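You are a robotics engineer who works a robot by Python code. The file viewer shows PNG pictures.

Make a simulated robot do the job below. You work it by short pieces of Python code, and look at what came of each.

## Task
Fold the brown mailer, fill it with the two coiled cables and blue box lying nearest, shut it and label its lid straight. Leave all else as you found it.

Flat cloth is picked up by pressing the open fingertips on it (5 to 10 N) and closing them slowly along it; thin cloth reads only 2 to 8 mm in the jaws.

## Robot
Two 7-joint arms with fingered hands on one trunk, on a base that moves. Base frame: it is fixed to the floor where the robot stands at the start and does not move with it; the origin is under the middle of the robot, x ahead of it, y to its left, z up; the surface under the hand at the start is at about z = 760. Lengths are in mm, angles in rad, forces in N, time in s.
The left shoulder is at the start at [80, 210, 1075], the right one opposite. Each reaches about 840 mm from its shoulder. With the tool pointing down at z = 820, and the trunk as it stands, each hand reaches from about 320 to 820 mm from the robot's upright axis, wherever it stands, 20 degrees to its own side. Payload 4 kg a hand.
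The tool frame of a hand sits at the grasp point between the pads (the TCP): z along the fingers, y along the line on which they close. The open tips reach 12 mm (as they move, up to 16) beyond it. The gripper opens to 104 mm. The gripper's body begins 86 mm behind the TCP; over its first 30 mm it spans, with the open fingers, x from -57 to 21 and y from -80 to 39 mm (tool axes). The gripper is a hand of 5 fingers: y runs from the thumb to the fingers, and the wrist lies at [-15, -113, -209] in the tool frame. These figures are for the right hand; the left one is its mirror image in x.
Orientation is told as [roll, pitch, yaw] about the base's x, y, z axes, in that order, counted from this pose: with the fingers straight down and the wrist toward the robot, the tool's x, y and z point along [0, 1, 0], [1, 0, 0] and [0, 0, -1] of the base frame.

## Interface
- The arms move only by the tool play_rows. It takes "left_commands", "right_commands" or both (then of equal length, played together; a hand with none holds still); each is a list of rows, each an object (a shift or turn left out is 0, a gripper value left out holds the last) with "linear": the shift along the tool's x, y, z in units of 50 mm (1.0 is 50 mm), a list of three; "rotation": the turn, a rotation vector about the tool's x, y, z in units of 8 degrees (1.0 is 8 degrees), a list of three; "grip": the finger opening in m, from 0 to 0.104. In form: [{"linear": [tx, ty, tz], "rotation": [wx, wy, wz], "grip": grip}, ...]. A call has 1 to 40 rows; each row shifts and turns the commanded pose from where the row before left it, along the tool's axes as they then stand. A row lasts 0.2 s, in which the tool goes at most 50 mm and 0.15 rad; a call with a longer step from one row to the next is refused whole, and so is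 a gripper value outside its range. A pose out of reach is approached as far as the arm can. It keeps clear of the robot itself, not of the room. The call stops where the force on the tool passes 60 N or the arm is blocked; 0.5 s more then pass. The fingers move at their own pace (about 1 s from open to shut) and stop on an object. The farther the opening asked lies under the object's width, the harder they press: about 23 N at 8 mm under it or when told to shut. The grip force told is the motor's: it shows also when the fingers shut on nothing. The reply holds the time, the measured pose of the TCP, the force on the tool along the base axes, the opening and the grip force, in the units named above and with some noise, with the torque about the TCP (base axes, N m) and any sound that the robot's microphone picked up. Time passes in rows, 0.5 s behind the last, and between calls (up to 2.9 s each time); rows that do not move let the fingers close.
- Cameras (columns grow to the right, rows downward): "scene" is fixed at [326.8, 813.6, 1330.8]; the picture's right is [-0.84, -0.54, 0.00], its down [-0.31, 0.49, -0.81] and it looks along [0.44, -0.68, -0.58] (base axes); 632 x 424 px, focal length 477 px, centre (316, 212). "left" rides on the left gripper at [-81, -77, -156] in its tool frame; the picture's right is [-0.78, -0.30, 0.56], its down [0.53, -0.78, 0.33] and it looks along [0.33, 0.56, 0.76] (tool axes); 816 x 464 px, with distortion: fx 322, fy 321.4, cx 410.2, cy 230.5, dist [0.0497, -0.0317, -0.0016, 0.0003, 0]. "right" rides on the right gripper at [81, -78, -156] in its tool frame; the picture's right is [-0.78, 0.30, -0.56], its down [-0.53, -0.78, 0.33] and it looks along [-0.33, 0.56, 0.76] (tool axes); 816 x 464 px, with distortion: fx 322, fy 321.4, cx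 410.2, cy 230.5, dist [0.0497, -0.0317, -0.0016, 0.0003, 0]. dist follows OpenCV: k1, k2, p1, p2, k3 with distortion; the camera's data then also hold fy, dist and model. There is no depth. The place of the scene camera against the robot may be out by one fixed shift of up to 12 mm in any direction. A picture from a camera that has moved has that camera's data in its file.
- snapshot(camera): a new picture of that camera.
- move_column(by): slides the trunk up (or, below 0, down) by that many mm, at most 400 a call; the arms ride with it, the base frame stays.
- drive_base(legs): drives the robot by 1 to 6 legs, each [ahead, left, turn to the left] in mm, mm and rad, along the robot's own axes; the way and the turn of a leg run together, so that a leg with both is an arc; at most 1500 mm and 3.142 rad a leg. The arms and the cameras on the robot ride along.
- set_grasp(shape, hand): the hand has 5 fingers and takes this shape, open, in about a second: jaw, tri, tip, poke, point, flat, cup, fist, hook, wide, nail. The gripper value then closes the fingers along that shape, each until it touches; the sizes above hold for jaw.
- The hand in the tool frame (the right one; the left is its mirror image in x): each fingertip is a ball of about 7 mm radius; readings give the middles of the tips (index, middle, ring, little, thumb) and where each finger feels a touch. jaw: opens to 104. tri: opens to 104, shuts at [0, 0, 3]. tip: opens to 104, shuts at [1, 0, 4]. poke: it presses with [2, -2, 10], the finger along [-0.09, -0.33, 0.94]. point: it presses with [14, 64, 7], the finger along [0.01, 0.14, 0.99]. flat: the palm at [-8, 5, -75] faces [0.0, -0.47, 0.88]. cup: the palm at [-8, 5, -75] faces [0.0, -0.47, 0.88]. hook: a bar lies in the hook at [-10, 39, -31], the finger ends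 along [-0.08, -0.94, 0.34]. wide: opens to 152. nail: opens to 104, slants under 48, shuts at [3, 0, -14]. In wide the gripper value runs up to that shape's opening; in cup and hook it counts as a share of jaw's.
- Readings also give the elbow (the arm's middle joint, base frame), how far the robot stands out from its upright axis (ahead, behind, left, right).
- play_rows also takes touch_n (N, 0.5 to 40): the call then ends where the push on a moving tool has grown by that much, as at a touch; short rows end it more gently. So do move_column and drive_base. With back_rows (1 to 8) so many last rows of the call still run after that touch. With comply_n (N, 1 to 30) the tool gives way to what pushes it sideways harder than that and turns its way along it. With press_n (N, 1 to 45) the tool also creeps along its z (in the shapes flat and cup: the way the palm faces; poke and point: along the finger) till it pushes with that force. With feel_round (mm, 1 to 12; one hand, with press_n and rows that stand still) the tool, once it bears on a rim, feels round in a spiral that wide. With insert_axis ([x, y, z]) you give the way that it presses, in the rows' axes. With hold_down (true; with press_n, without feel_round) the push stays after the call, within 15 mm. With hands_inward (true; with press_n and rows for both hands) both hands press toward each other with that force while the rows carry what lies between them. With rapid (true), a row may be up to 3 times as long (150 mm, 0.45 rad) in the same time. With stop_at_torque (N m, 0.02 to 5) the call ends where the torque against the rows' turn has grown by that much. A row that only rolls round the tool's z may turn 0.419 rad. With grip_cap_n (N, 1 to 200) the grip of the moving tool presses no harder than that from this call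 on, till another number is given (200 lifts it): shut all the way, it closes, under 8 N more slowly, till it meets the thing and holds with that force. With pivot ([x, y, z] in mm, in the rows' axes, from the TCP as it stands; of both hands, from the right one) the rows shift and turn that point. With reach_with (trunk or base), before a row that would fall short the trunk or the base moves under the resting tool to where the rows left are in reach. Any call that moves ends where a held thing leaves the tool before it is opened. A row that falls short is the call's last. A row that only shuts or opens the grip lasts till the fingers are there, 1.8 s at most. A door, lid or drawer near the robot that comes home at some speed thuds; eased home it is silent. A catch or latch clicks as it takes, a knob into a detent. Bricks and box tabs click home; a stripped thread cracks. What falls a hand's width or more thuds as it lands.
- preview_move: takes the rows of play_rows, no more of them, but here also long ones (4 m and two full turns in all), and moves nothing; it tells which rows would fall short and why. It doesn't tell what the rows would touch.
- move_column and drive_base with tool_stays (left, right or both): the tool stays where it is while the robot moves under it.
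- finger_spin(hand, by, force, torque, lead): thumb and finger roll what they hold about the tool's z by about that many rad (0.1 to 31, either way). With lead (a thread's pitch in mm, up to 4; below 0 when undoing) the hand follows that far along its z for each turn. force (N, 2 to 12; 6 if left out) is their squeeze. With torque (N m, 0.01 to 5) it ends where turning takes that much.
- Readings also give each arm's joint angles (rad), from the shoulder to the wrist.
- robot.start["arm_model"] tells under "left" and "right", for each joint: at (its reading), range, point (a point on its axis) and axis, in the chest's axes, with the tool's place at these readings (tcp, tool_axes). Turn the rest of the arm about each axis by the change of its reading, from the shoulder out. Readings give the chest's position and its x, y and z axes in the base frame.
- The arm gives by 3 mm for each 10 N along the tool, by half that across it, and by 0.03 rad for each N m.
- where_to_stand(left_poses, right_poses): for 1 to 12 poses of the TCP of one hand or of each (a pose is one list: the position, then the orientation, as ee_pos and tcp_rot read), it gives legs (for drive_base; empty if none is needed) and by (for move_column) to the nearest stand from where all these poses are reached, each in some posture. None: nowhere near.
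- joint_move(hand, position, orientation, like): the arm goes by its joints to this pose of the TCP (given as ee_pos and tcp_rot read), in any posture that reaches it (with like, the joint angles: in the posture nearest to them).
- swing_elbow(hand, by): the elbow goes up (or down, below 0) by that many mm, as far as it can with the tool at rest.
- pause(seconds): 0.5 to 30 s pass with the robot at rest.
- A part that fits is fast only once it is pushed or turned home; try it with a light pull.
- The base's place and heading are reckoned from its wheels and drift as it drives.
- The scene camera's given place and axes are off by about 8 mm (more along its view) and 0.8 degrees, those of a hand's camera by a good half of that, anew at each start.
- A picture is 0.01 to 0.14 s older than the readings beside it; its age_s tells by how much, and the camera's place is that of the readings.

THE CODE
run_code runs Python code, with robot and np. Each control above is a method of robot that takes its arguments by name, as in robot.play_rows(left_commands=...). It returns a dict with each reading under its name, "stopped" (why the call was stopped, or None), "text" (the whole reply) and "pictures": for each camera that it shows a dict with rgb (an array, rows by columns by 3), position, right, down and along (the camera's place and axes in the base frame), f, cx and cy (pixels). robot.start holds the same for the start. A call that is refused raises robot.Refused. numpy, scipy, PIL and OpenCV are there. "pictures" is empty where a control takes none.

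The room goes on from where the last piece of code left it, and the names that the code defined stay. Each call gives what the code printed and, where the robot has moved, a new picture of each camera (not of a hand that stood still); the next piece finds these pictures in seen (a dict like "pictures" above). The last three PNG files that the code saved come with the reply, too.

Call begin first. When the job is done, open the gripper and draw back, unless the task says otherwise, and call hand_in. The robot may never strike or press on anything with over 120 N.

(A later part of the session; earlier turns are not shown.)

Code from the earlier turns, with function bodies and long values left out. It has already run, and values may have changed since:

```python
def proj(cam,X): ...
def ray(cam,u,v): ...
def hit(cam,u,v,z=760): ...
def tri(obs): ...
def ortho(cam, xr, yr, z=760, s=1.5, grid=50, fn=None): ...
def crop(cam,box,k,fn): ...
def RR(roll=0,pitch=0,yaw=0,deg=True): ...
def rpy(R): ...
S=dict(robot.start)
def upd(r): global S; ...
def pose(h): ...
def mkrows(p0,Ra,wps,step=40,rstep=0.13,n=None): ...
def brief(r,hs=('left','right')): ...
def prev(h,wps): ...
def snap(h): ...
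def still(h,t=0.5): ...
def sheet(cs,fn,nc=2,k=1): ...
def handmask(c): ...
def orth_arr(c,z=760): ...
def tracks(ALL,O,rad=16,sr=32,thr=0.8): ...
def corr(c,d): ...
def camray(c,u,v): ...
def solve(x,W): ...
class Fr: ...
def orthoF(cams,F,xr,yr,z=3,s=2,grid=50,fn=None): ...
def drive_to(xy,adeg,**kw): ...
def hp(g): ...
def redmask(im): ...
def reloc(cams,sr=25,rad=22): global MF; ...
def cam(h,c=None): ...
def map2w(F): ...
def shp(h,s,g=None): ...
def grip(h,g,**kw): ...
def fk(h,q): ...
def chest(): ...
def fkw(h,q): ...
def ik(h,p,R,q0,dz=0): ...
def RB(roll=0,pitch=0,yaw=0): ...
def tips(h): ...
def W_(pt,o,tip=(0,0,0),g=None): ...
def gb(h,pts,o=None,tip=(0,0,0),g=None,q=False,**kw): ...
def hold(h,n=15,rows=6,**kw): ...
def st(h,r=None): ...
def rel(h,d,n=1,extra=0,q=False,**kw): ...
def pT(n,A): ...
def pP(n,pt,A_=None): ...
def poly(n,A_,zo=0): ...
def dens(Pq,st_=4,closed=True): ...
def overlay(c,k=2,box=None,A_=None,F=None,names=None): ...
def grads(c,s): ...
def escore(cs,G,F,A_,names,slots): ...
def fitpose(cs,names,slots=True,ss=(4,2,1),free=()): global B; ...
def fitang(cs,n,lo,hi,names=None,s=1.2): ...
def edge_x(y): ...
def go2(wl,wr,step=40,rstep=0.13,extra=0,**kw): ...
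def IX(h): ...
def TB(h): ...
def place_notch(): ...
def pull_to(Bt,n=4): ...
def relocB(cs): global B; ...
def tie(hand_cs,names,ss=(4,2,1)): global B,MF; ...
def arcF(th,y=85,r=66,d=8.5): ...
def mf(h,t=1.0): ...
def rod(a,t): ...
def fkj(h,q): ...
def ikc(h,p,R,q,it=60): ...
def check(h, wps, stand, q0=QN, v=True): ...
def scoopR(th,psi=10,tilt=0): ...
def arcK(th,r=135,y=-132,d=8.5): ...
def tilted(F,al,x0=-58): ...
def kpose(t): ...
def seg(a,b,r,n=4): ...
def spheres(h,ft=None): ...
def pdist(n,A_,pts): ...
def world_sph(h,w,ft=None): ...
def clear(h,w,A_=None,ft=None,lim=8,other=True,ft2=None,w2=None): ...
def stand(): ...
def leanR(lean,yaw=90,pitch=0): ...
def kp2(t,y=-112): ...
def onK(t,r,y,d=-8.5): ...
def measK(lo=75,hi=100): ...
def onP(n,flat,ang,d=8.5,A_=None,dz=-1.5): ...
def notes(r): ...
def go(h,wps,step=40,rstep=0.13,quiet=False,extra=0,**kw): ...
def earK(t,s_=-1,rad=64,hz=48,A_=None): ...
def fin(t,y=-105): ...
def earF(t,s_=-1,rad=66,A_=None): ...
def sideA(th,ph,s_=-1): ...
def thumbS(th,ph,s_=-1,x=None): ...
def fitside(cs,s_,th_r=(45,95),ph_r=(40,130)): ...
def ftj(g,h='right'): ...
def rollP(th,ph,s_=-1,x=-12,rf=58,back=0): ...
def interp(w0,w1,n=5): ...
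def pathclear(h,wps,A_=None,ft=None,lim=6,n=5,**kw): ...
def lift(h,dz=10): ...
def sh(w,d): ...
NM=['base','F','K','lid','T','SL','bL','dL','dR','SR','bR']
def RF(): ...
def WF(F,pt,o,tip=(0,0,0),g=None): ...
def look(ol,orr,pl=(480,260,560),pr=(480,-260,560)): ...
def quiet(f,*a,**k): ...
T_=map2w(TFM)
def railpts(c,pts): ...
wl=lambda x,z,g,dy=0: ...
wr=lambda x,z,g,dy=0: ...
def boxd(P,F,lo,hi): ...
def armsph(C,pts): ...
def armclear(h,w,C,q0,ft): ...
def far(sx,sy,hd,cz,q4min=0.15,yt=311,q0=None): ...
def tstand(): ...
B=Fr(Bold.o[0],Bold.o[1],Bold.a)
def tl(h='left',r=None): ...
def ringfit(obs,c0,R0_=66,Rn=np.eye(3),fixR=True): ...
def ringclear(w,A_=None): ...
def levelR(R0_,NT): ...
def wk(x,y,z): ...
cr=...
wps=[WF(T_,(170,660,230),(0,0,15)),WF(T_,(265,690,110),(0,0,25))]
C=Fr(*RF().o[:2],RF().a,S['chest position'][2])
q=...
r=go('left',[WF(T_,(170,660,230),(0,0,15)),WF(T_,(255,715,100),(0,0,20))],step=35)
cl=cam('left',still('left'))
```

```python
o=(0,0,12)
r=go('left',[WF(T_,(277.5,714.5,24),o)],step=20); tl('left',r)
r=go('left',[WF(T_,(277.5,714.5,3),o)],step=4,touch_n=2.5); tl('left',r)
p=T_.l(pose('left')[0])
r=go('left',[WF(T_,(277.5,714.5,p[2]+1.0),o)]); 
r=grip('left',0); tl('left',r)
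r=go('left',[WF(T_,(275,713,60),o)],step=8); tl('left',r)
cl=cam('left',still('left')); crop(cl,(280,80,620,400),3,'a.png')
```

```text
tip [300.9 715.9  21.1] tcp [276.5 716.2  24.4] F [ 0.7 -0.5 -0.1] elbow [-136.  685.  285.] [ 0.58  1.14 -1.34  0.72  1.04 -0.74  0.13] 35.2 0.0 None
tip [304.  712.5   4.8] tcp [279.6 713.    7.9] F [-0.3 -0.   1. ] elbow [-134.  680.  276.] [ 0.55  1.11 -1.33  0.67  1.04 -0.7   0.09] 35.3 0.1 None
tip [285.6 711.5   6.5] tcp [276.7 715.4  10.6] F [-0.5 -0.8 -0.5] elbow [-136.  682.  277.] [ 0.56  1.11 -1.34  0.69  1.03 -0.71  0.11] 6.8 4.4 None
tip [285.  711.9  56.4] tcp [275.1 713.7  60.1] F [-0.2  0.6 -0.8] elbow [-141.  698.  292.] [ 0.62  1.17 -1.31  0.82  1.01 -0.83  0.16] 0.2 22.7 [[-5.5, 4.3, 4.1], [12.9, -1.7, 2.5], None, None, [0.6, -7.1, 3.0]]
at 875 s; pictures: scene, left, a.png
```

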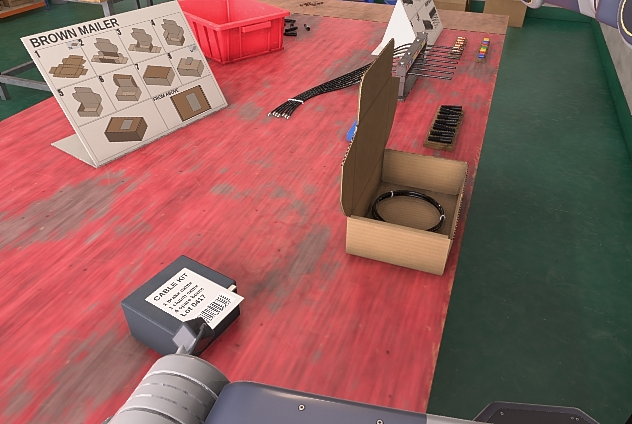

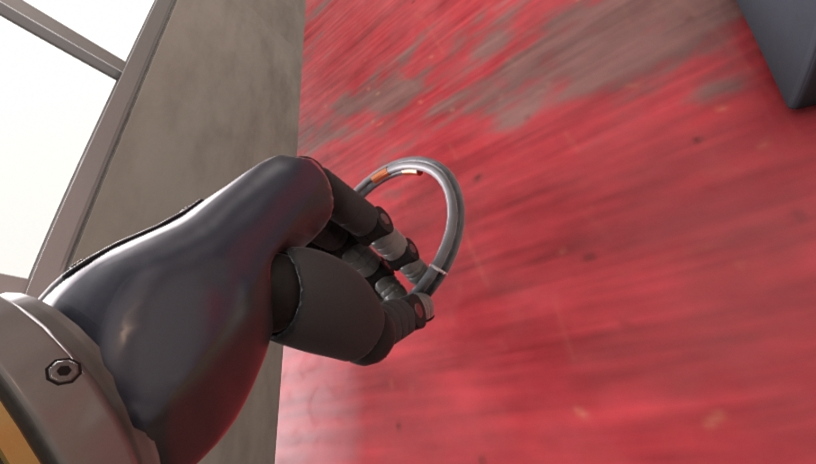

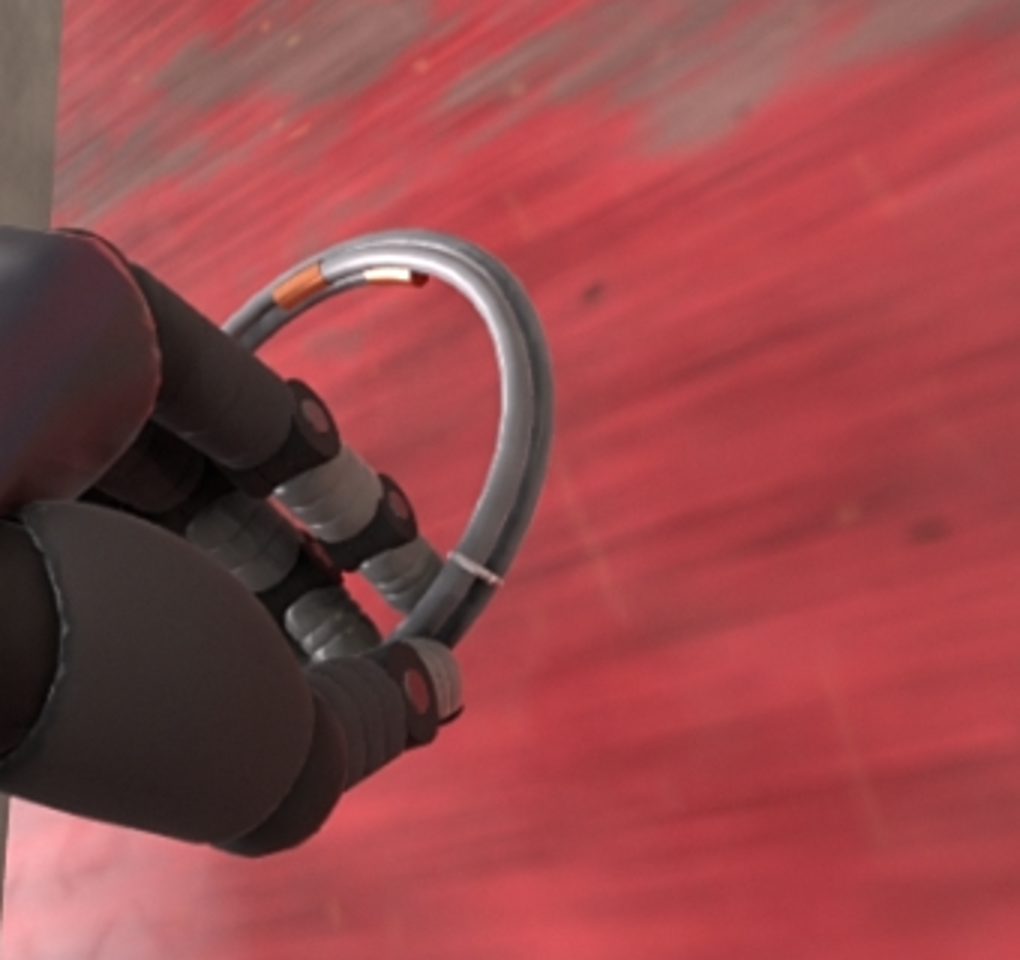

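```python
wps=[WF(T_,(230,690,170),(0,0,8)),WF(RF(),(470,290,190),(0,0,-35))]
for w in wps: r=go('left',[w],step=25,rstep=0.08); tl('left',r)
drive_to(T_.w([-440,80,0])[:2],T_.a); print(tstand()); 
wl_=W_((-30,75,190),(0,0,-76)); wr_=W_((-90,-260,260),(0,0,72))
go2([W_((-60,200,195),(0,0,-60)),wl_],[W_((-120,-270,330),(0,0,62)),wr_],step=25,rstep=0.08)
cl=cam('left',still('left')); cr=cam('right')
fitpose([cl,cr],NM,slots=False,ss=(5,3,2,1))
sheet([overlay(cl,1.2,names=NM),overlay(cr,1.2,names=NM)],'a.png',nc=1)
crop(cl,(320,120,520,340),4,'b.png'); crop(cr,(330,0,550,180),4,'c.png')
```

```text
tip [236.6 684.1 166. ] tcp [229.8 689.7 170.1] F [-0.6 -0.2 -0.2] elbow [-180.  735.  328.] [ 0.8   1.3  -1.3   1.22  1.05 -1.1   0.26] 0.2 23.1 [[-6.8, 2.3, 3.5], [13.1, -1.3, 4.9], [26.6, 0.6, 1.1], None, [0.8, -7.7, 2.9]]
tip [ 58.2 644.5 185.5] tcp [ 54.9 652.7 189.5] F [-0.2 -0.4 -0.6] elbow [-330.  753.  293.] [ 1.34  1.19 -1.3   1.79  1.41 -1.26 -0.26] 0.2 23.2 [[-6.7, 2.5, 3.0], [11.4, -1.6, 4.3], [28.4, 0.9, 3.3], None, [0.6, -8.6, 2.9]]
[33.1, -13.5, 0.21] None
(array([-441.,   81.]), np.float64(0.1), 1175.0)
L tcp [-29.5  75.6 190.3] rpy [  0.1   0.1 -76. ] F [ 0.1  0.4 -0.3] g 0.1 23.1 idx [-33.   70.1 185.9] thb [-33.   89.1 187.2]
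  > left_touch: [[-6.0, 0.8, 3.0], [10.0, -3.4, 2.7], [28.4, -0.4, 2.0], -, [1.8, -9.1, 3.2]]
R tcp [ -88.  -258.8  261.8] rpy [ 0.4 -0.1 71.8] F [ 0.3  0.1 -1.2] g 42.3 0.1 idx [ -84.9 -228.2  257.9] thb [ -96.9 -287.6  258.3]
shift [-1.3 -0.6] turn 0.35 Fr(563.7,93.9,11.99,763.0) {}
at 885 s; pictures: scene, right, left, a.png, b.png, c.png
```

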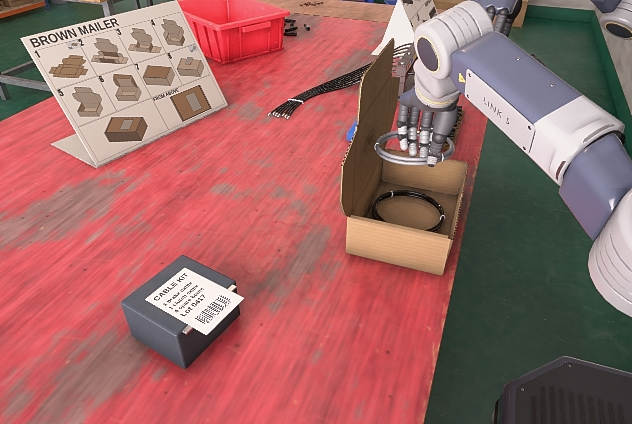

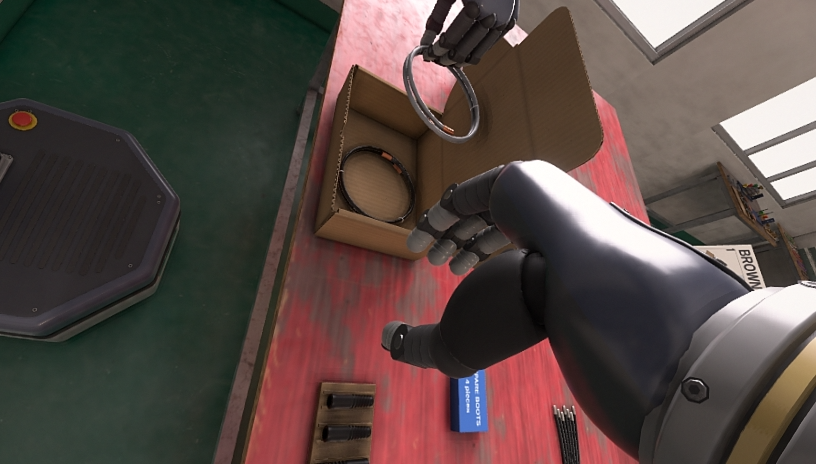

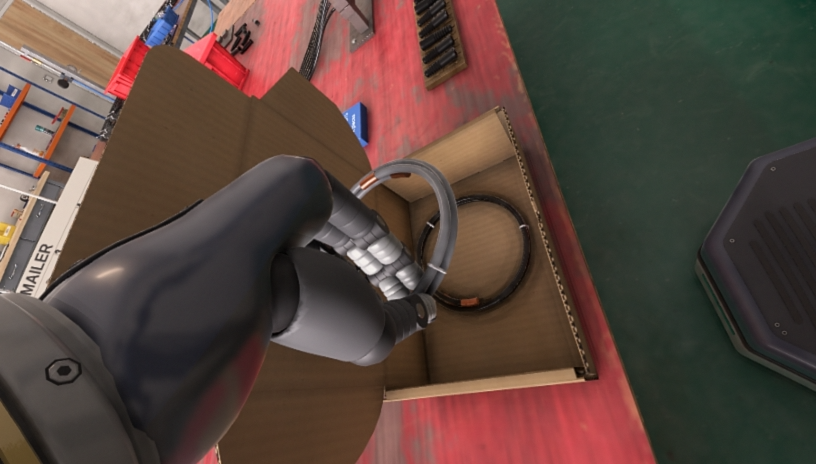

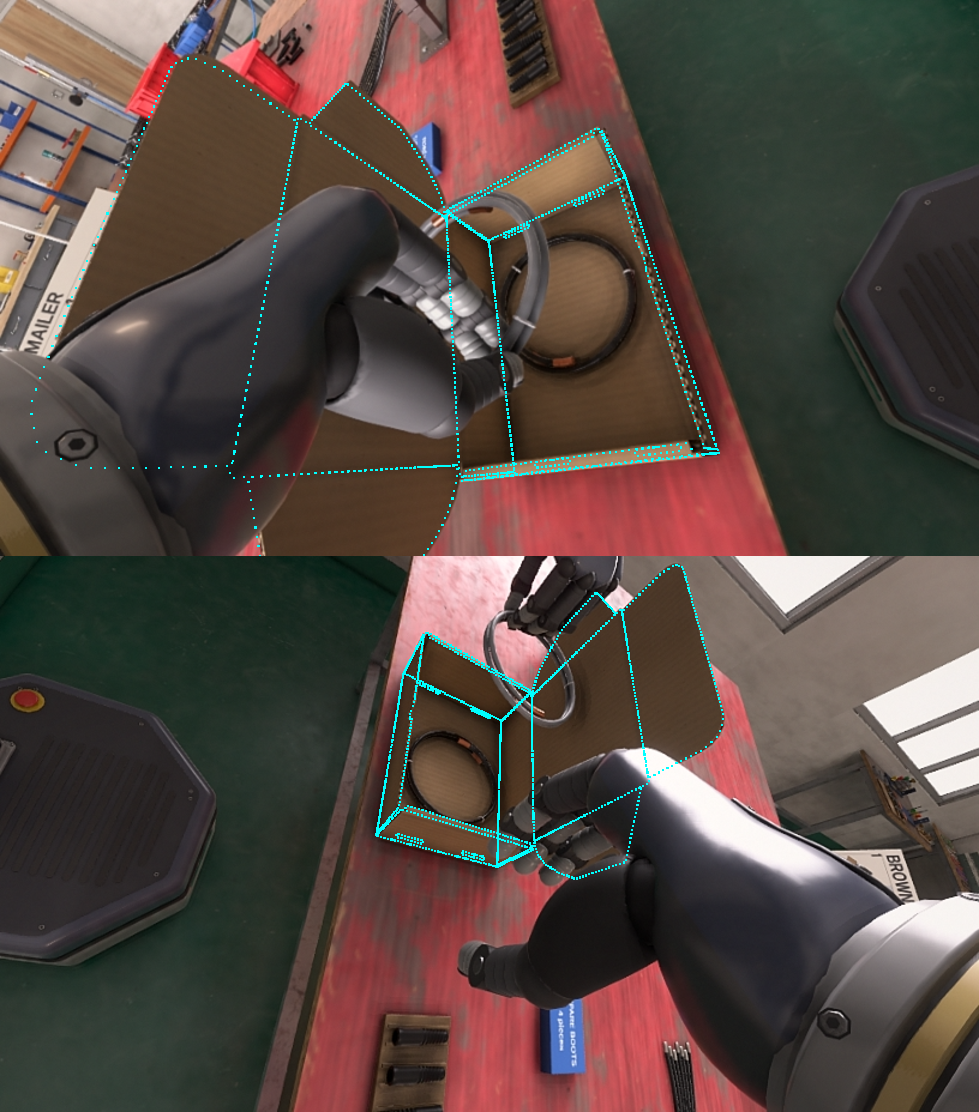

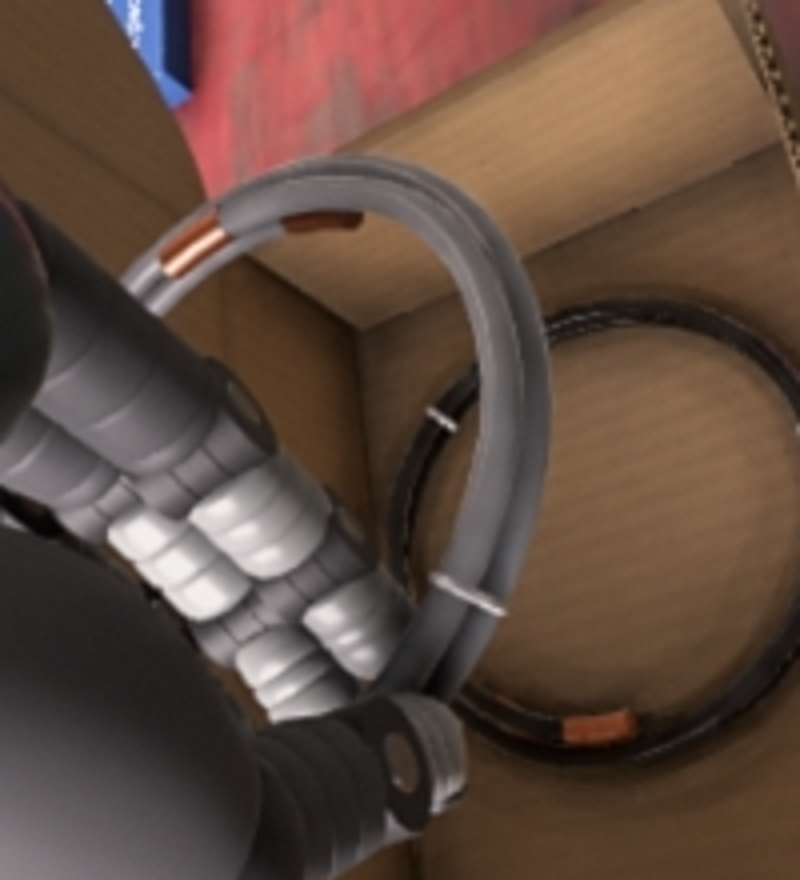

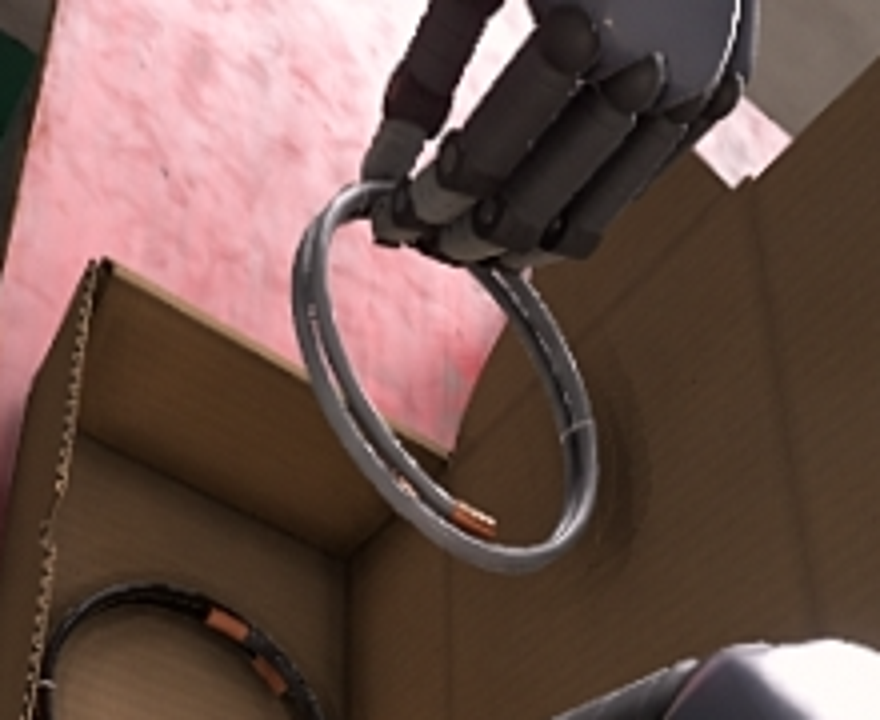

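```python
p,R=pose('left')
uvl=np.array([(150,290),(240,215),(340,185),(440,215),(505,300),(515,420),(490,540),(420,680)])/4+[319.5,119.5]
uvr=np.array([(360,198),(315,260),(315,350),(365,450),(440,525),(520,557),(575,520),(575,420),(520,310)])/4+[329.5,-0.5]
c_,n_,P_=ringfit([(cl,uvl),(cr,uvr)],p+R@[12,58,15],R0_=60.5)
CT=R.T@(c_-p); NT=R.T@n_; RINGT=(P_[::20]-p)@R; print(CT.round(1),NT.round(3))
Rk=levelR(RB(0,0,-78),NT); print(np.degrees(rpy(B.R.T@Rk)).round())
for z in (140,40,20): w=wk(6,-15,z); print(z,B.l(w[0]).round(),ringclear(w),clear('left',w,ft=ftj(22,'left'),lim=10))
r=prev('left',[wk(4,-14,140),wk(6,-15,20)])
orthoF(cl,B,(-100,100),(-140,140),z=9,s=3,grid=25,fn='a.png')
```

```text
res 1.9 R 60.9
[20.4 52.6 10.3] [ 0.065  0.09  -0.994]
[  4.  -5. -78.]
140 [-26.  33. 144.] {'lid': 13} {}
40 [-26.  33.  44.] {'K': 13} {}
20 [-26.  33.  24.] {'K': 12, 'base': 13} {'thbT-base': 10}
every row is in reach
left fingertips at the last pose, as now bent (base frame): [[534.0, 114.0, 784.0], [543.0, 124.0, 785.0], [559.0, 129.0, 792.0], [571.0, 137.0, 802.0], [527.0, 132.0, 783.0]]
at 885 s; pictures: scene, a.png
```

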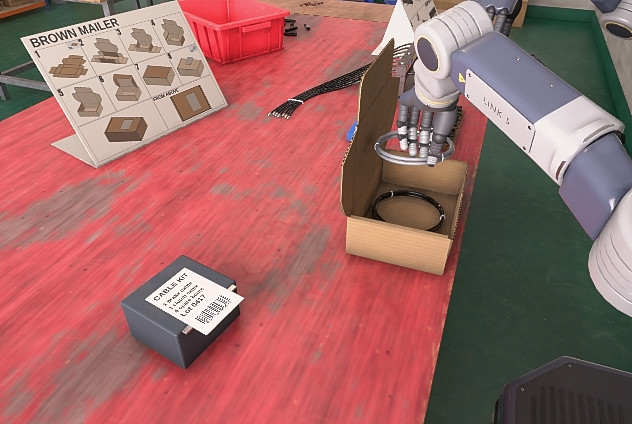

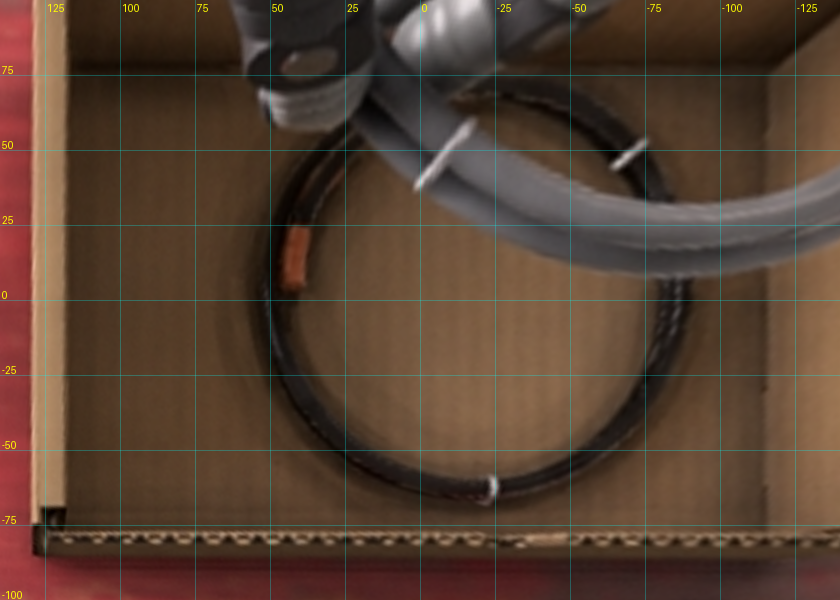

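```python
r=go('left',[wk(4,-15,140),wk(5,-16,40)],step=18); st('left',r)
r=go('left',[wk(5,-16,8)],step=4,touch_n=2); st('left',r)
r=grip('left',18); st('left',r)
r=rel('left',[0,0,30],3,q=True)
gb('left',[(-45,75,140)],RB(0,0,-80),step=25)
cl=cam('left',still('left')); orthoF(cl,B,(-100,100),(-140,140),z=14,s=4,grid=25,fn='a.png')
cr=cam('right'); orthoF(cr,T_,(200,390),(-340,-140),z=20,s=4,grid=25,fn='b.png')
```

```text
L tcp [-25.7  32.1  45. ] rpy [  4.   -5.2 -78.2] F [-0.4 -0.4 -0.5] g 0.2 22.7 idx [-27.5  23.3  41.5] thb [-27.5  44.8  40.8]
  > left_touch: [[-4.3, 3.4, 2.7], [11.9, -1.8, 2.7], [27.6, -1.6, 1.9], -, [2.1, -7.7, 3.7]]
L tcp [-26.5  31.6  28.5] rpy [  3.5  -5.2 -78.1] F [ 0.6 -0.5 -0.9] g 0.2 22.9 idx [-28.4  24.2  24.5] thb [-30.   44.3  24.4]
  STOPPED: stopped in row 7 (left hand): the force on the tool changed by as much as was asked; the c
  > left_touch: [[-4.5, 2.3, 3.4], [10.2, -3.2, 3.5], [26.9, -1.9, 1.7], -, [-0.1, -8.6, 2.9]]
L tcp [-26.4  31.4  28.5] rpy [  3.5  -5.2 -78.1] F [-0.6  0.  -0.2] g 17.7 0.1 idx [-28.1  13.9  25.7] thb [-29.6  47.6  23.7]
  > left_mean force: [-0.15, 0.07, 0.13]
L tcp [-44.5  76.6 139.9] rpy [  0.1   0.2 -80.3] F [0.3 0.3 0.1] g 17.4 0.0 idx [-47.2  59.4 135.8] thb [-47.4  93.2 136.7]
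at 894 s; pictures: scene, left, a.png, b.png
```

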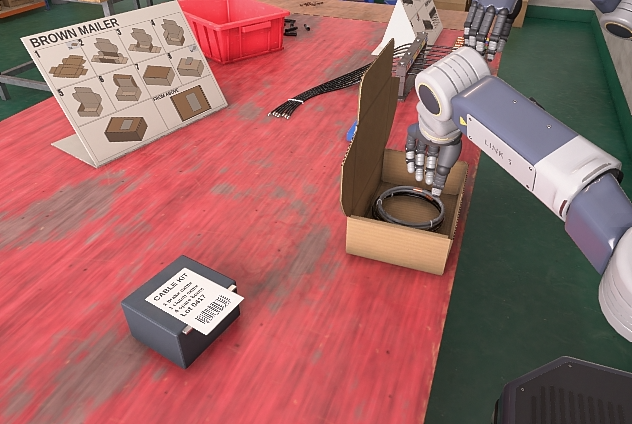

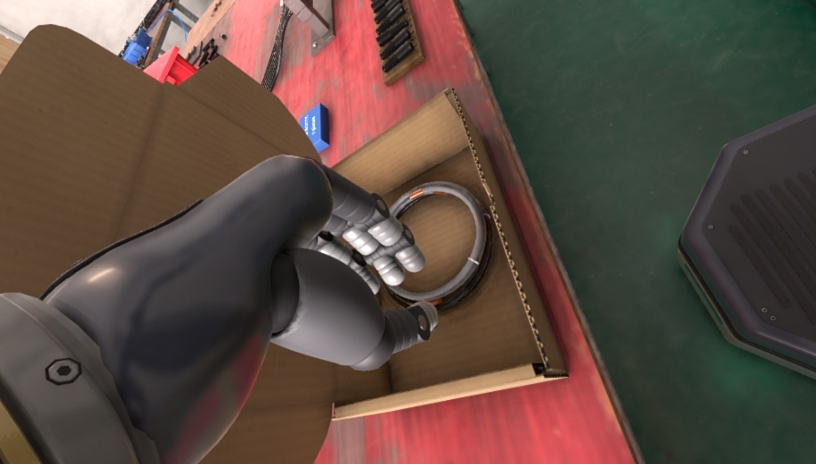

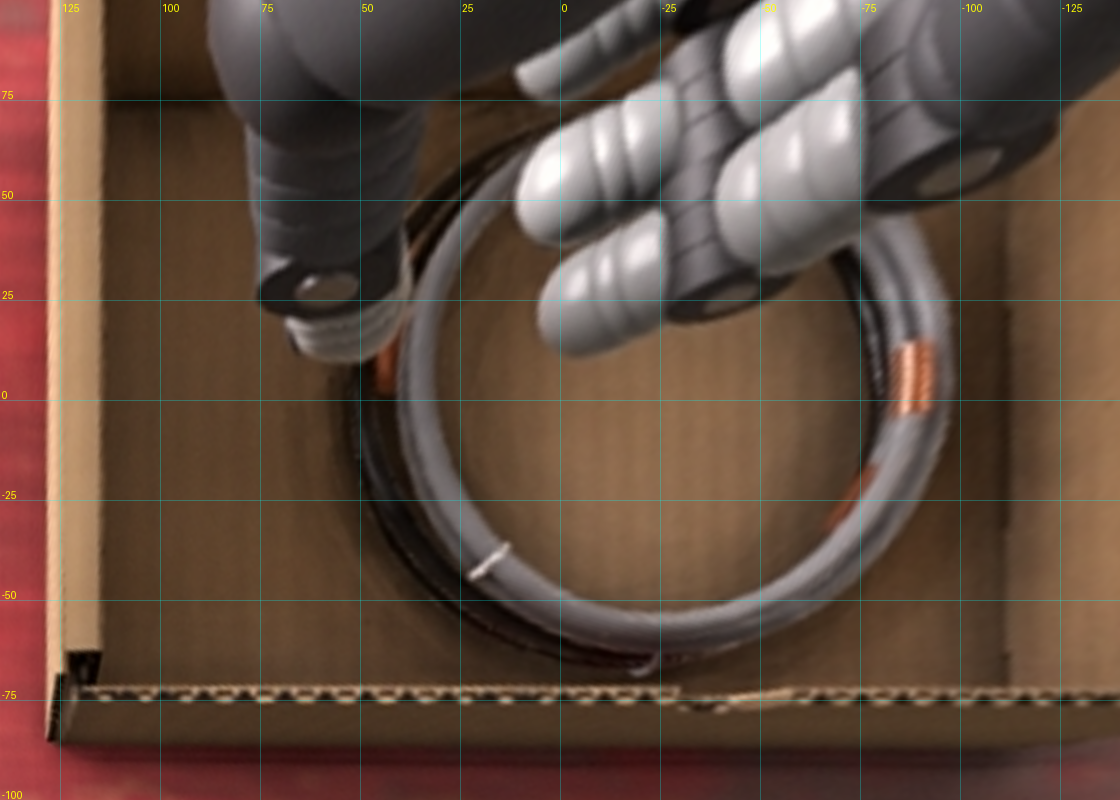

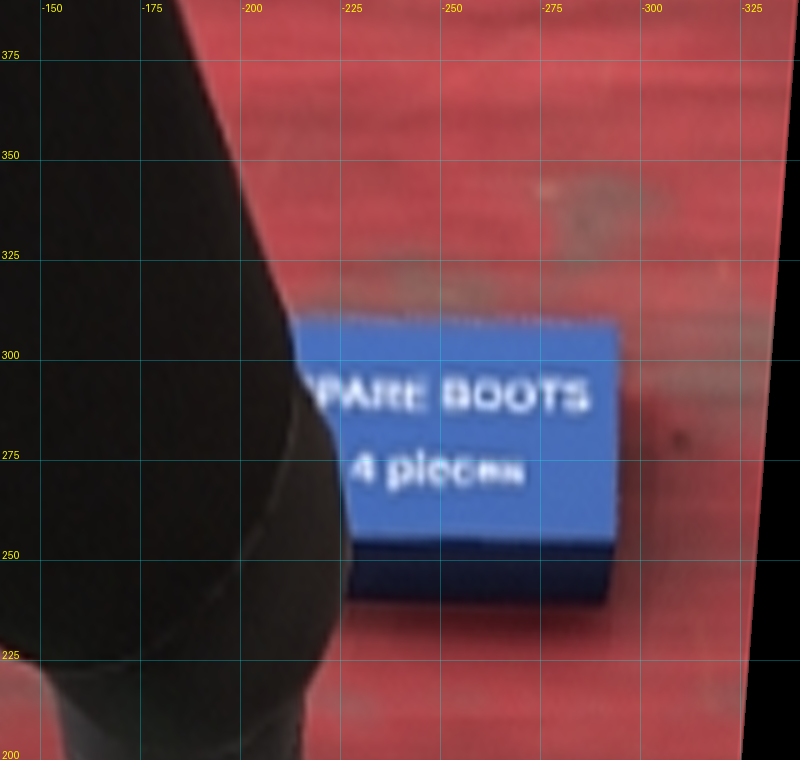

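```python
go2([WF(RF(),(440,150,230),(0,0,-70)),WF(RF(),(390,290,260),(0,0,-50))],[WF(RF(),(440,-260,260),(0,0,55)),WF(RF(),(440,-250,230),(0,0,30))])
drive_to(T_.w([-345,-50,0])[:2],T_.a); print(tstand(),B.l(pose('left')[0]).round(),T_.l(pose('right')[0]).round())
grip('right',85)
wps=[WF(T_,(170,-280,170),(0,0,10)),WF(T_,(240,-275,110),(0,0,0))]
pathclear('right',wps+[WF(T_,(282,-245,10),(0,0,0))],lim=40)
r=prev('right',wps+[WF(T_,(282,-245,10),(0,0,0))])
cr1=cam('right',still('right'))
r=go('right',wps,step=30); tl('right',r)
cr=cam('right',still('right')); sheet([orthoF(c,T_,(210,350),(-330,-170),z=22,s=5,grid=25) for c in (cr1,cr)],'a.png')
```

```text
L tcp [-152.1  294.2  259.9] rpy [  0.1  -0.4 -49.9] F [ 0.1 -0.4 -1.9] g 17.4 0.0 idx [-145.6  278.   256. ] thb [-162.9  307.   256.5]
R tcp [-101.9 -244.8  229.2] rpy [ 0.2 -0.2 29.8] F [-0.1 -0.4  0.6] g 42.3 0.1 idx [ -79.1 -224.1  225.3] thb [-127.8 -260.3  225.7]
[154.6, -121.4, 0.212] None
(array([-344.4,  -49.6]), np.float64(0.2), 1175.3) [-57. 165. 260.] [  94. -298.  229.]
0 {}
1 {}
2 {'cam-dR': 26, 'idxT-table': -1, 'midT-table': -1, 'thbT-table': 0, 'idx-table': 9, 'mid-table': 9, 'ring-table': 12, 'ringT-table': 2, 'litT-table': 18, 'thb-table': 10, 'lit-table': 26}
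every row is in reach
right fingertips at the last pose, as now bent (base frame): [[856.0, -167.0, 770.0], [859.0, -184.0, 769.0], [864.0, -199.0, 772.0], [867.0, -215.0, 788.0], [760.0, -193.0, 770.0]]
tip [ 288.5 -267.6  105.7] tcp [ 239.6 -273.5  110.2] F [ 0.4 -0.2  0.7] elbow [-112. -460.  244.] [ 0.84  1.   -1.3   1.55  0.63 -1.24  0.59] 86.6 0.1 None
at 903 s; pictures: scene, right, left, a.png
```

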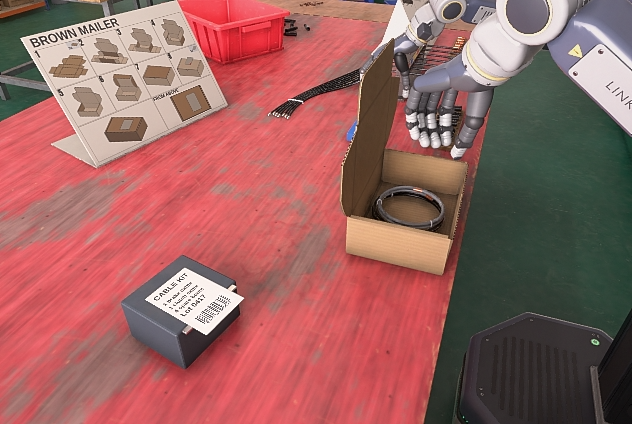

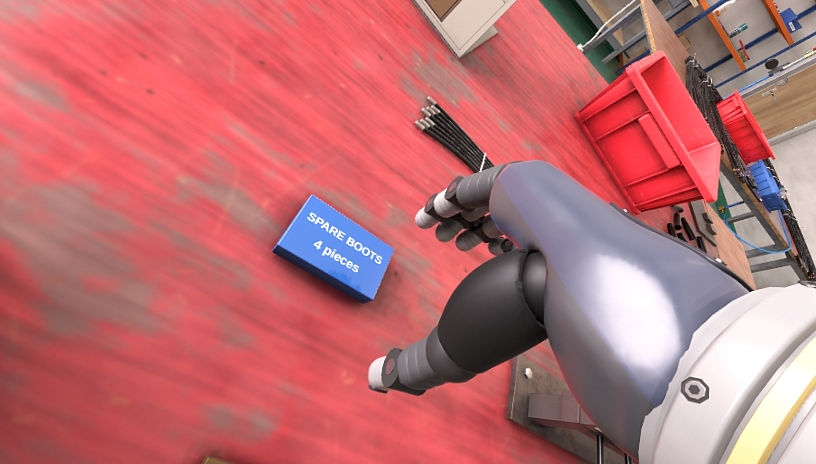

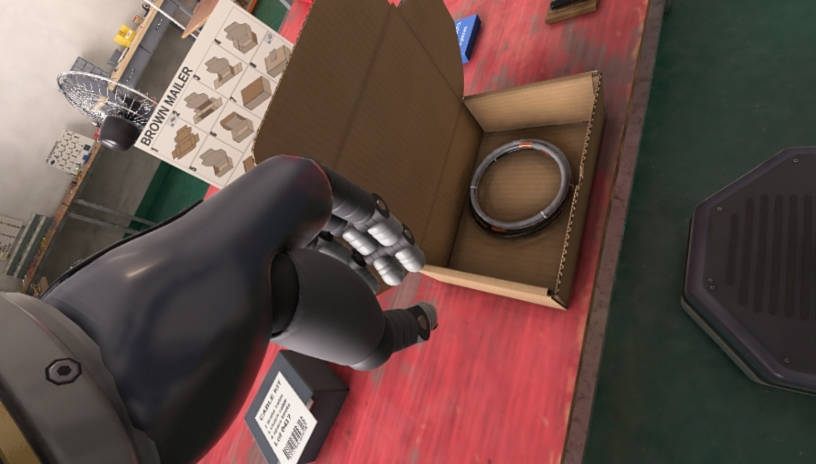

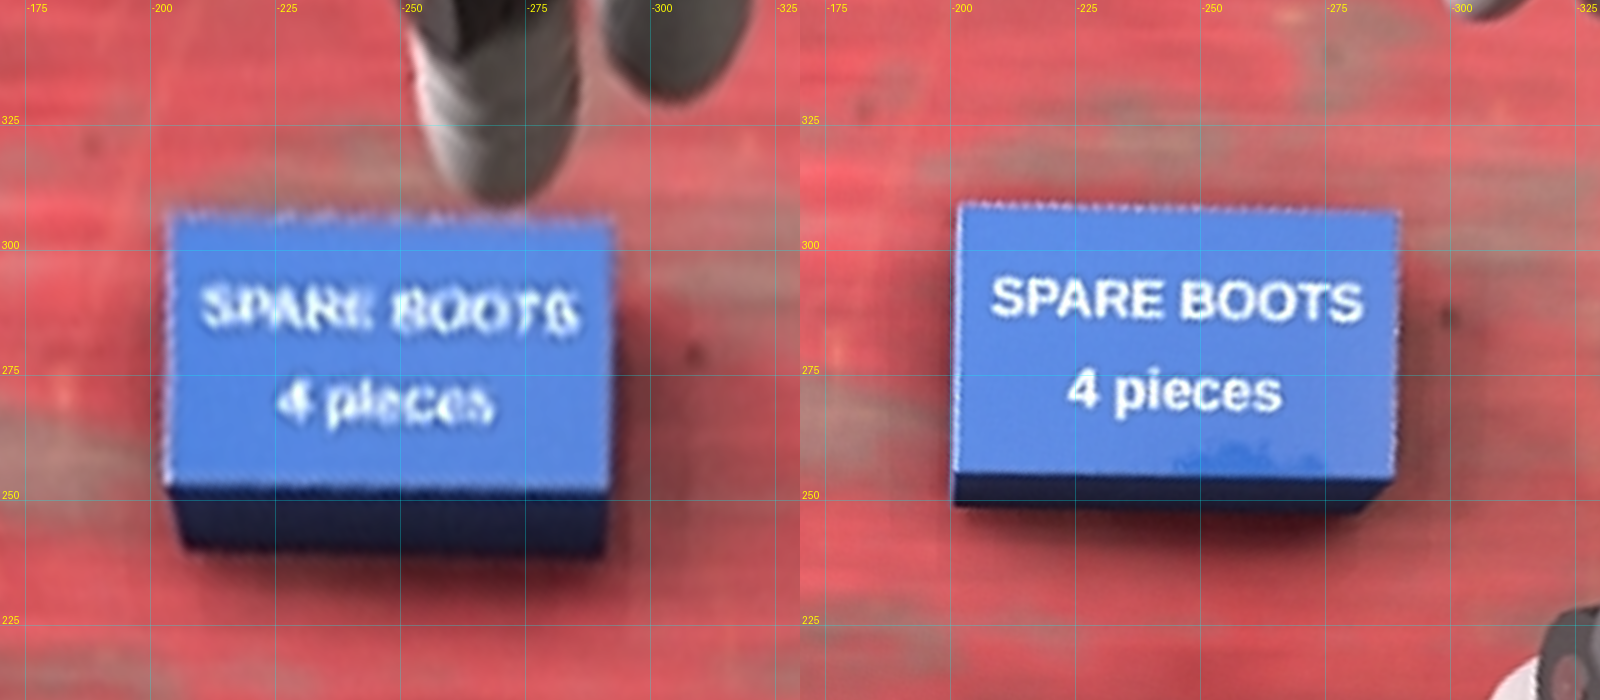

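```python
o=(0,0,-1)
r=go('right',[WF(T_,(282,-244,60),o,g=76),WF(T_,(282.5,-242.5,16),o)],step=15); tl('right',r)
r=grip('right',44); tl('right',r)
r=go('right',[WF(T_,(280,-250,70),o)],step=12); tl('right',r)
cr=cam('right',still('right')); crop(cr,(250,120,570,420),3,'a.png')
```

```text
tip [ 332.2 -237.9   11.7] tcp [ 286.4 -242.9   16.2] F [-0.3  0.3  0.8] elbow [ -87. -416.  225.] [ 0.64  0.92 -1.33  1.21  0.51 -0.98  0.64] 75.1 0.0 None
tip [ 318.7 -238.    12. ] tcp [ 286.4 -242.9   16.2] F [-0.4 -0.6  0. ] elbow [ -87. -416.  225.] [ 0.64  0.92 -1.33  1.21  0.51 -0.98  0.64] 46.6 12.8 [[6.6, 27.7, 3.5], [-11.4, 26.9, 3.6], [-27.1, 27.0, 0.3], None, [0.9, -26.1, 2.8]]
tip [ 311.2 -246.8   65.4] tcp [ 278.9 -251.7   69.8] F [-0.2  0.1  0.3] elbow [ -84. -434.  246.] [ 0.68  0.99 -1.3   1.34  0.57 -1.12  0.63] 47.8 11.0 [[5.5, 26.8, 4.1], [-10.8, 27.0, 3.7], [-26.8, 26.9, 0.9], None, [-0.6, -26.8, 2.2]]
at 909 s; pictures: scene, right, a.png
```

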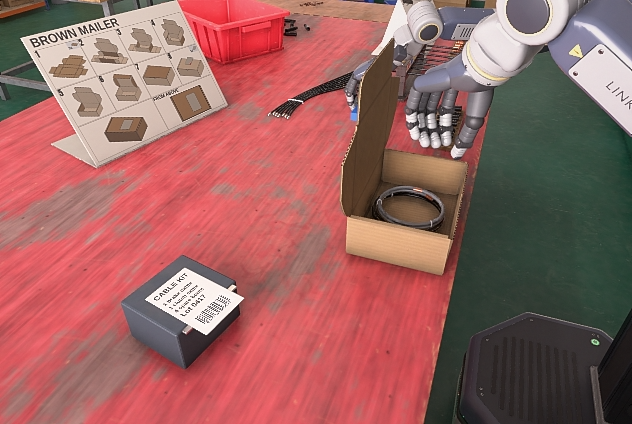

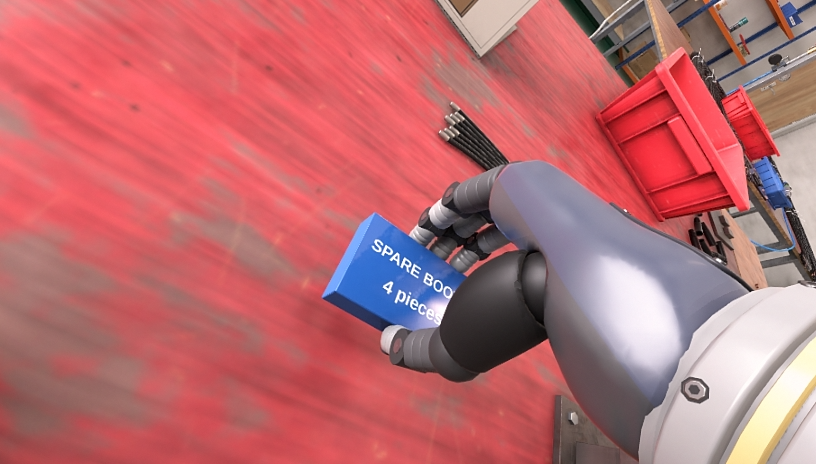

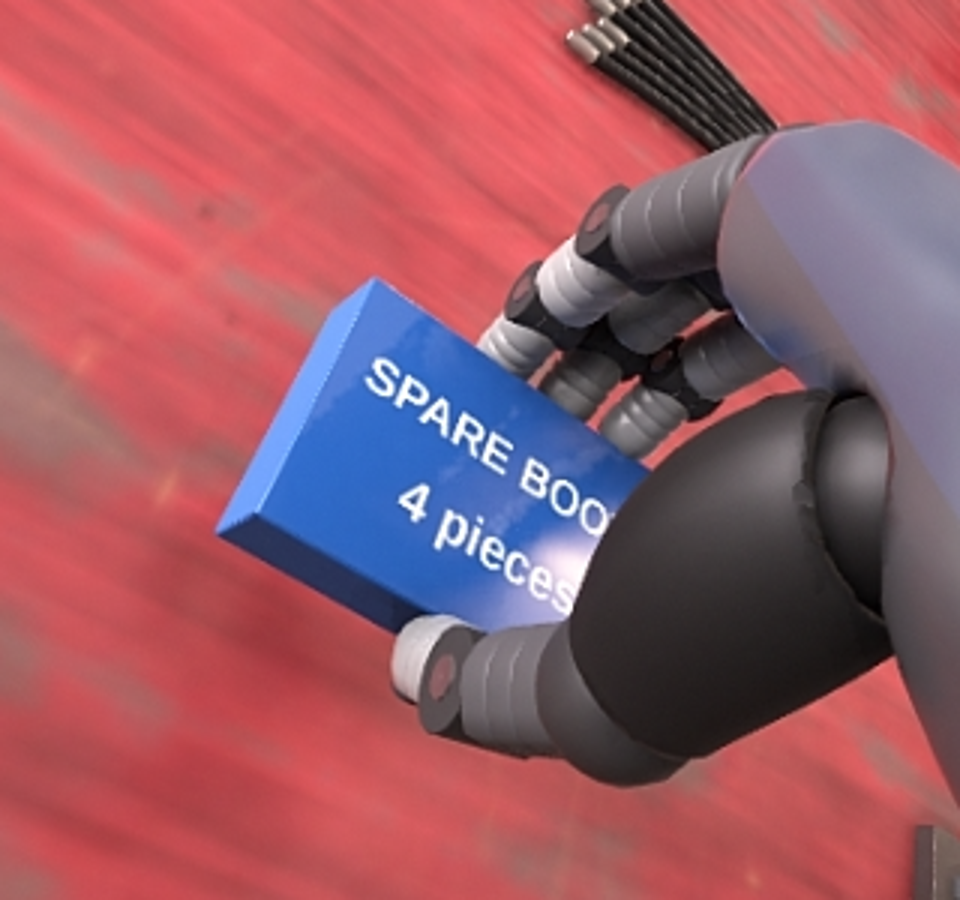

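```python
r=go('right',[WF(T_,(240,-275,140),(0,0,5)),WF(T_,(110,-290,160),(0,0,45))],step=25); tl('right',r)
drive_to(T_.w([-440,77,0])[:2],T_.a); print(tstand())
go2([W_((-70,230,230),(0,0,-70))],[W_((-25,-60,140),(0,0,78))],step=25,rstep=0.08)
cl=cam('left',still('left')); cr=cam('right')
fitpose([cl,cr],NM,slots=False,ss=(5,3,2,1))
sheet([orthoF(c,B,(-100,100),(-130,130),z=22,s=3.2,grid=25) for c in (cl,cr)],'a.png')
```

```text
tip [ 127.4 -262.9  154.1] tcp [ 108.3 -288.8  158.5] F [0.1 0.7 0.5] elbow [-210. -511.  250.] [ 1.28  1.02 -1.31  1.87  1.31 -1.33 -0.35] 48.1 12.0 [[6.3, 26.6, 3.5], [-11.4, 26.5, 3.1], [-27.1, 26.7, -0.4], None, [0.8, -27.0, 3.1]]
[35.0, -20.0, 0.201] None
(array([-440.5,   74.3]), np.float64(-0.4), 1176.3)
L tcp [-69.3 229.7 229.2] rpy [ -0.2   0.  -70. ] F [ 1.1 -0.7 -0.6] g 17.4 0.0 idx [-68.8 212.3 225.2] thb [-75.  245.5 225.9]
R tcp [-23.7 -61.2 139.2] rpy [ 0.1  0.3 78. ] F [-0.1  0.1  0.7] g 47.6 11.5 idx [-22.6 -28.3 135.4] thb [-29.3 -94.2 135.7]
  > right_touch: [[5.9, 26.4, 3.7], [-10.9, 27.3, 3.5], [-26.9, 25.7, 0.4], -, [-0.8, -28.2, 3.3]]
shift [0.7 1.6] turn -0.33 Fr(564.0,95.6,11.66,763.0) {}
at 916 s; pictures: scene, right, left, a.png
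```

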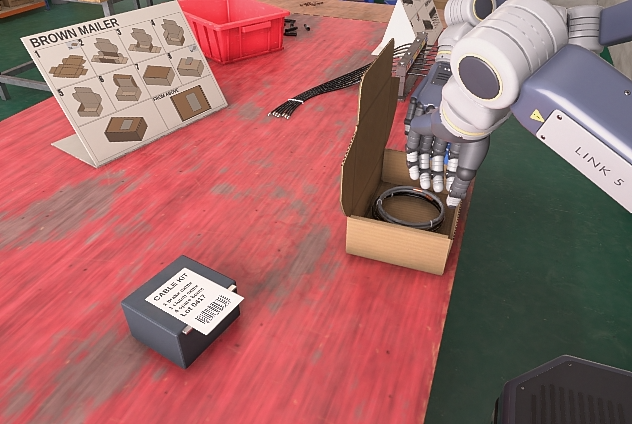

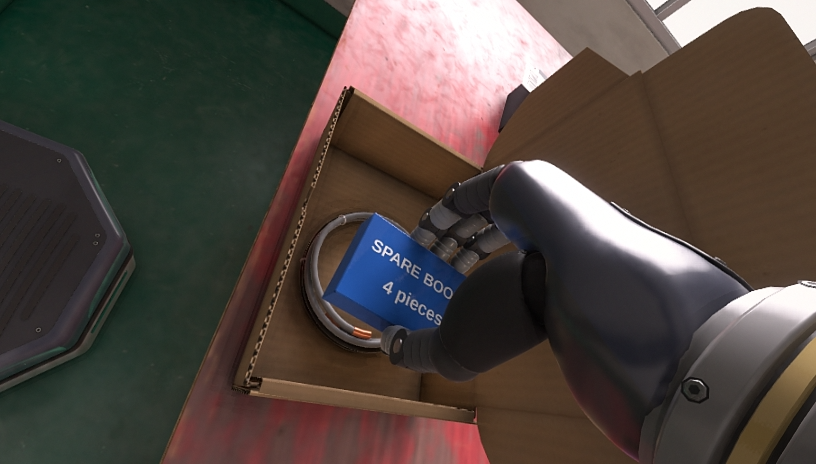

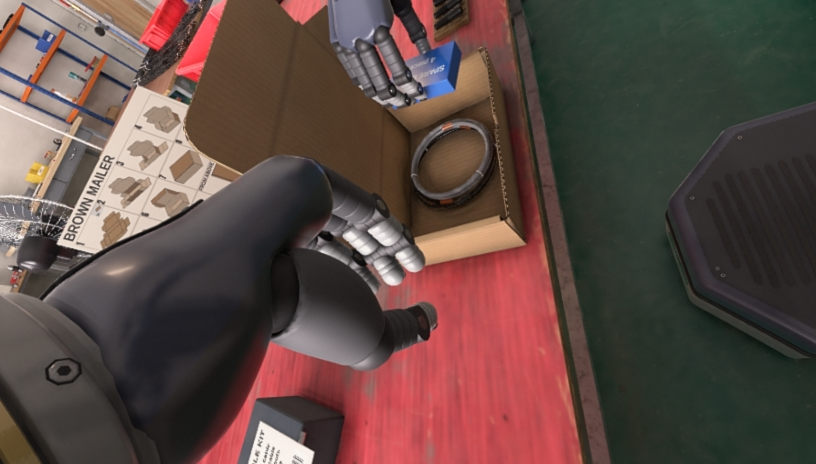

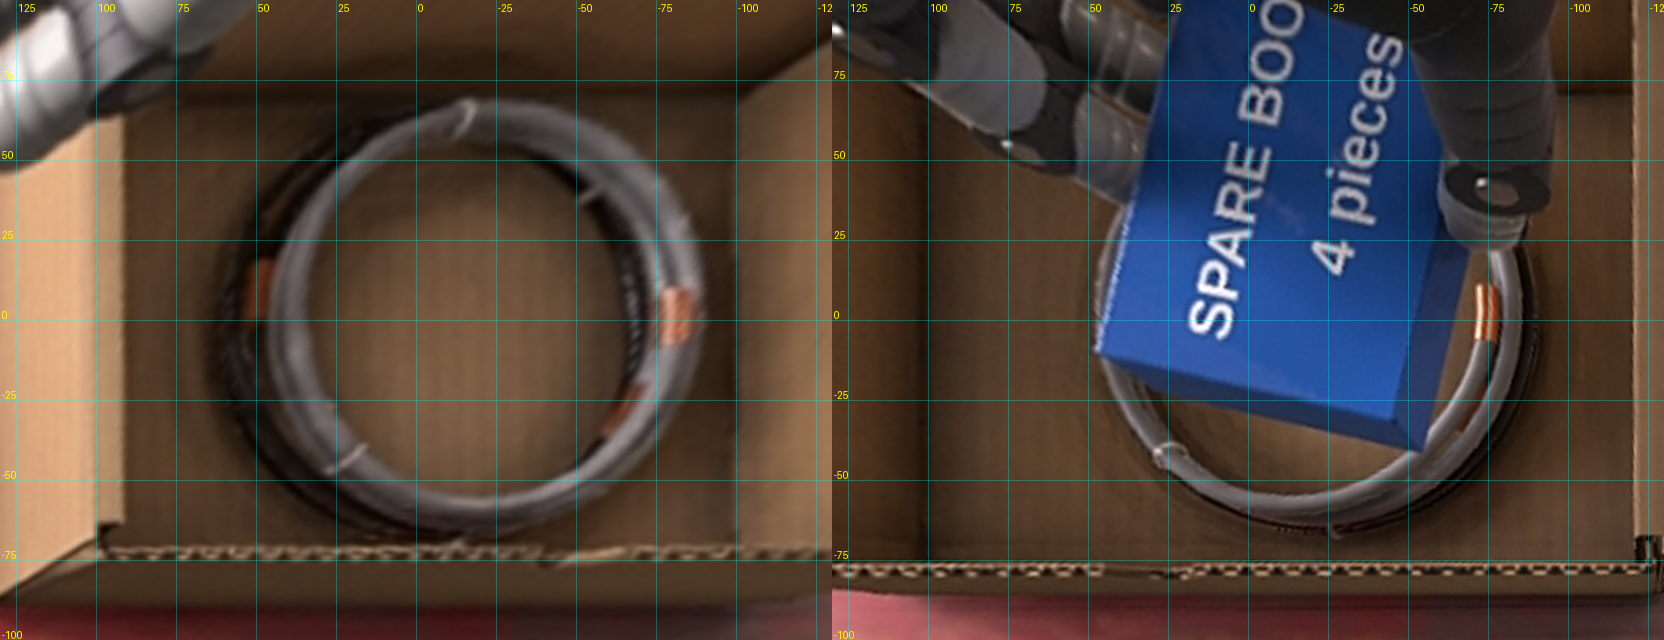

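```python
BC=np.array([-2.7,-0.3,0]); o=RB(0,0,78)
print(clear('right',W_((2.5,-18.5,19),o,BC),ft=ftj(62),lim=12))
gb('right',[(0,-20,120),(2.5,-18.5,55)],o,BC,step=15)
gb('right',[(2.5,-18.5,14)],o,BC,step=4,touch_n=2.5)
cl=cam('left'); crop(cl,(380,80,540,240),6,'a.png')
```

```text
{'idxT-base': 6, 'midT-base': 5, 'ringT-base': 9, 'thbT-base': 7, 'idxT-table': 9, 'midT-table': 8, 'thbT-table': 10}
R tcp [ -0.7 -16.4  55.7] rpy [-0.2 -0.1 78.1] F [ 0.4 -0.7 -0.4] g 47.9 10.9 idx [ 0.4 16.6 52.1] thb [ -7.3 -49.   52.7]
  > right_touch: [[6.1, 27.1, 4.2], [-11.4, 26.2, 3.3], [-27.3, 26.2, 0.0], -, [0.1, -28.2, 3.2]]
R tcp [  0.2 -17.8  19.9] rpy [-0.2 -0.1 78.1] F [ 0.8 -0.7  0.5] g 47.9 10.9 idx [ 1.2 15.2 16.3] thb [ -6.5 -50.4  16.9]
  STOPPED: stopped in row 11 (right hand): the force on the tool changed by as much as was asked; the
  > right_touch: [[5.9, 26.5, 4.4], [-11.1, 26.9, 5.0], [-27.7, 25.9, 0.2], -, [-0.1, -27.8, 3.0]]
at 920 s; pictures: scene, right, a.png
```

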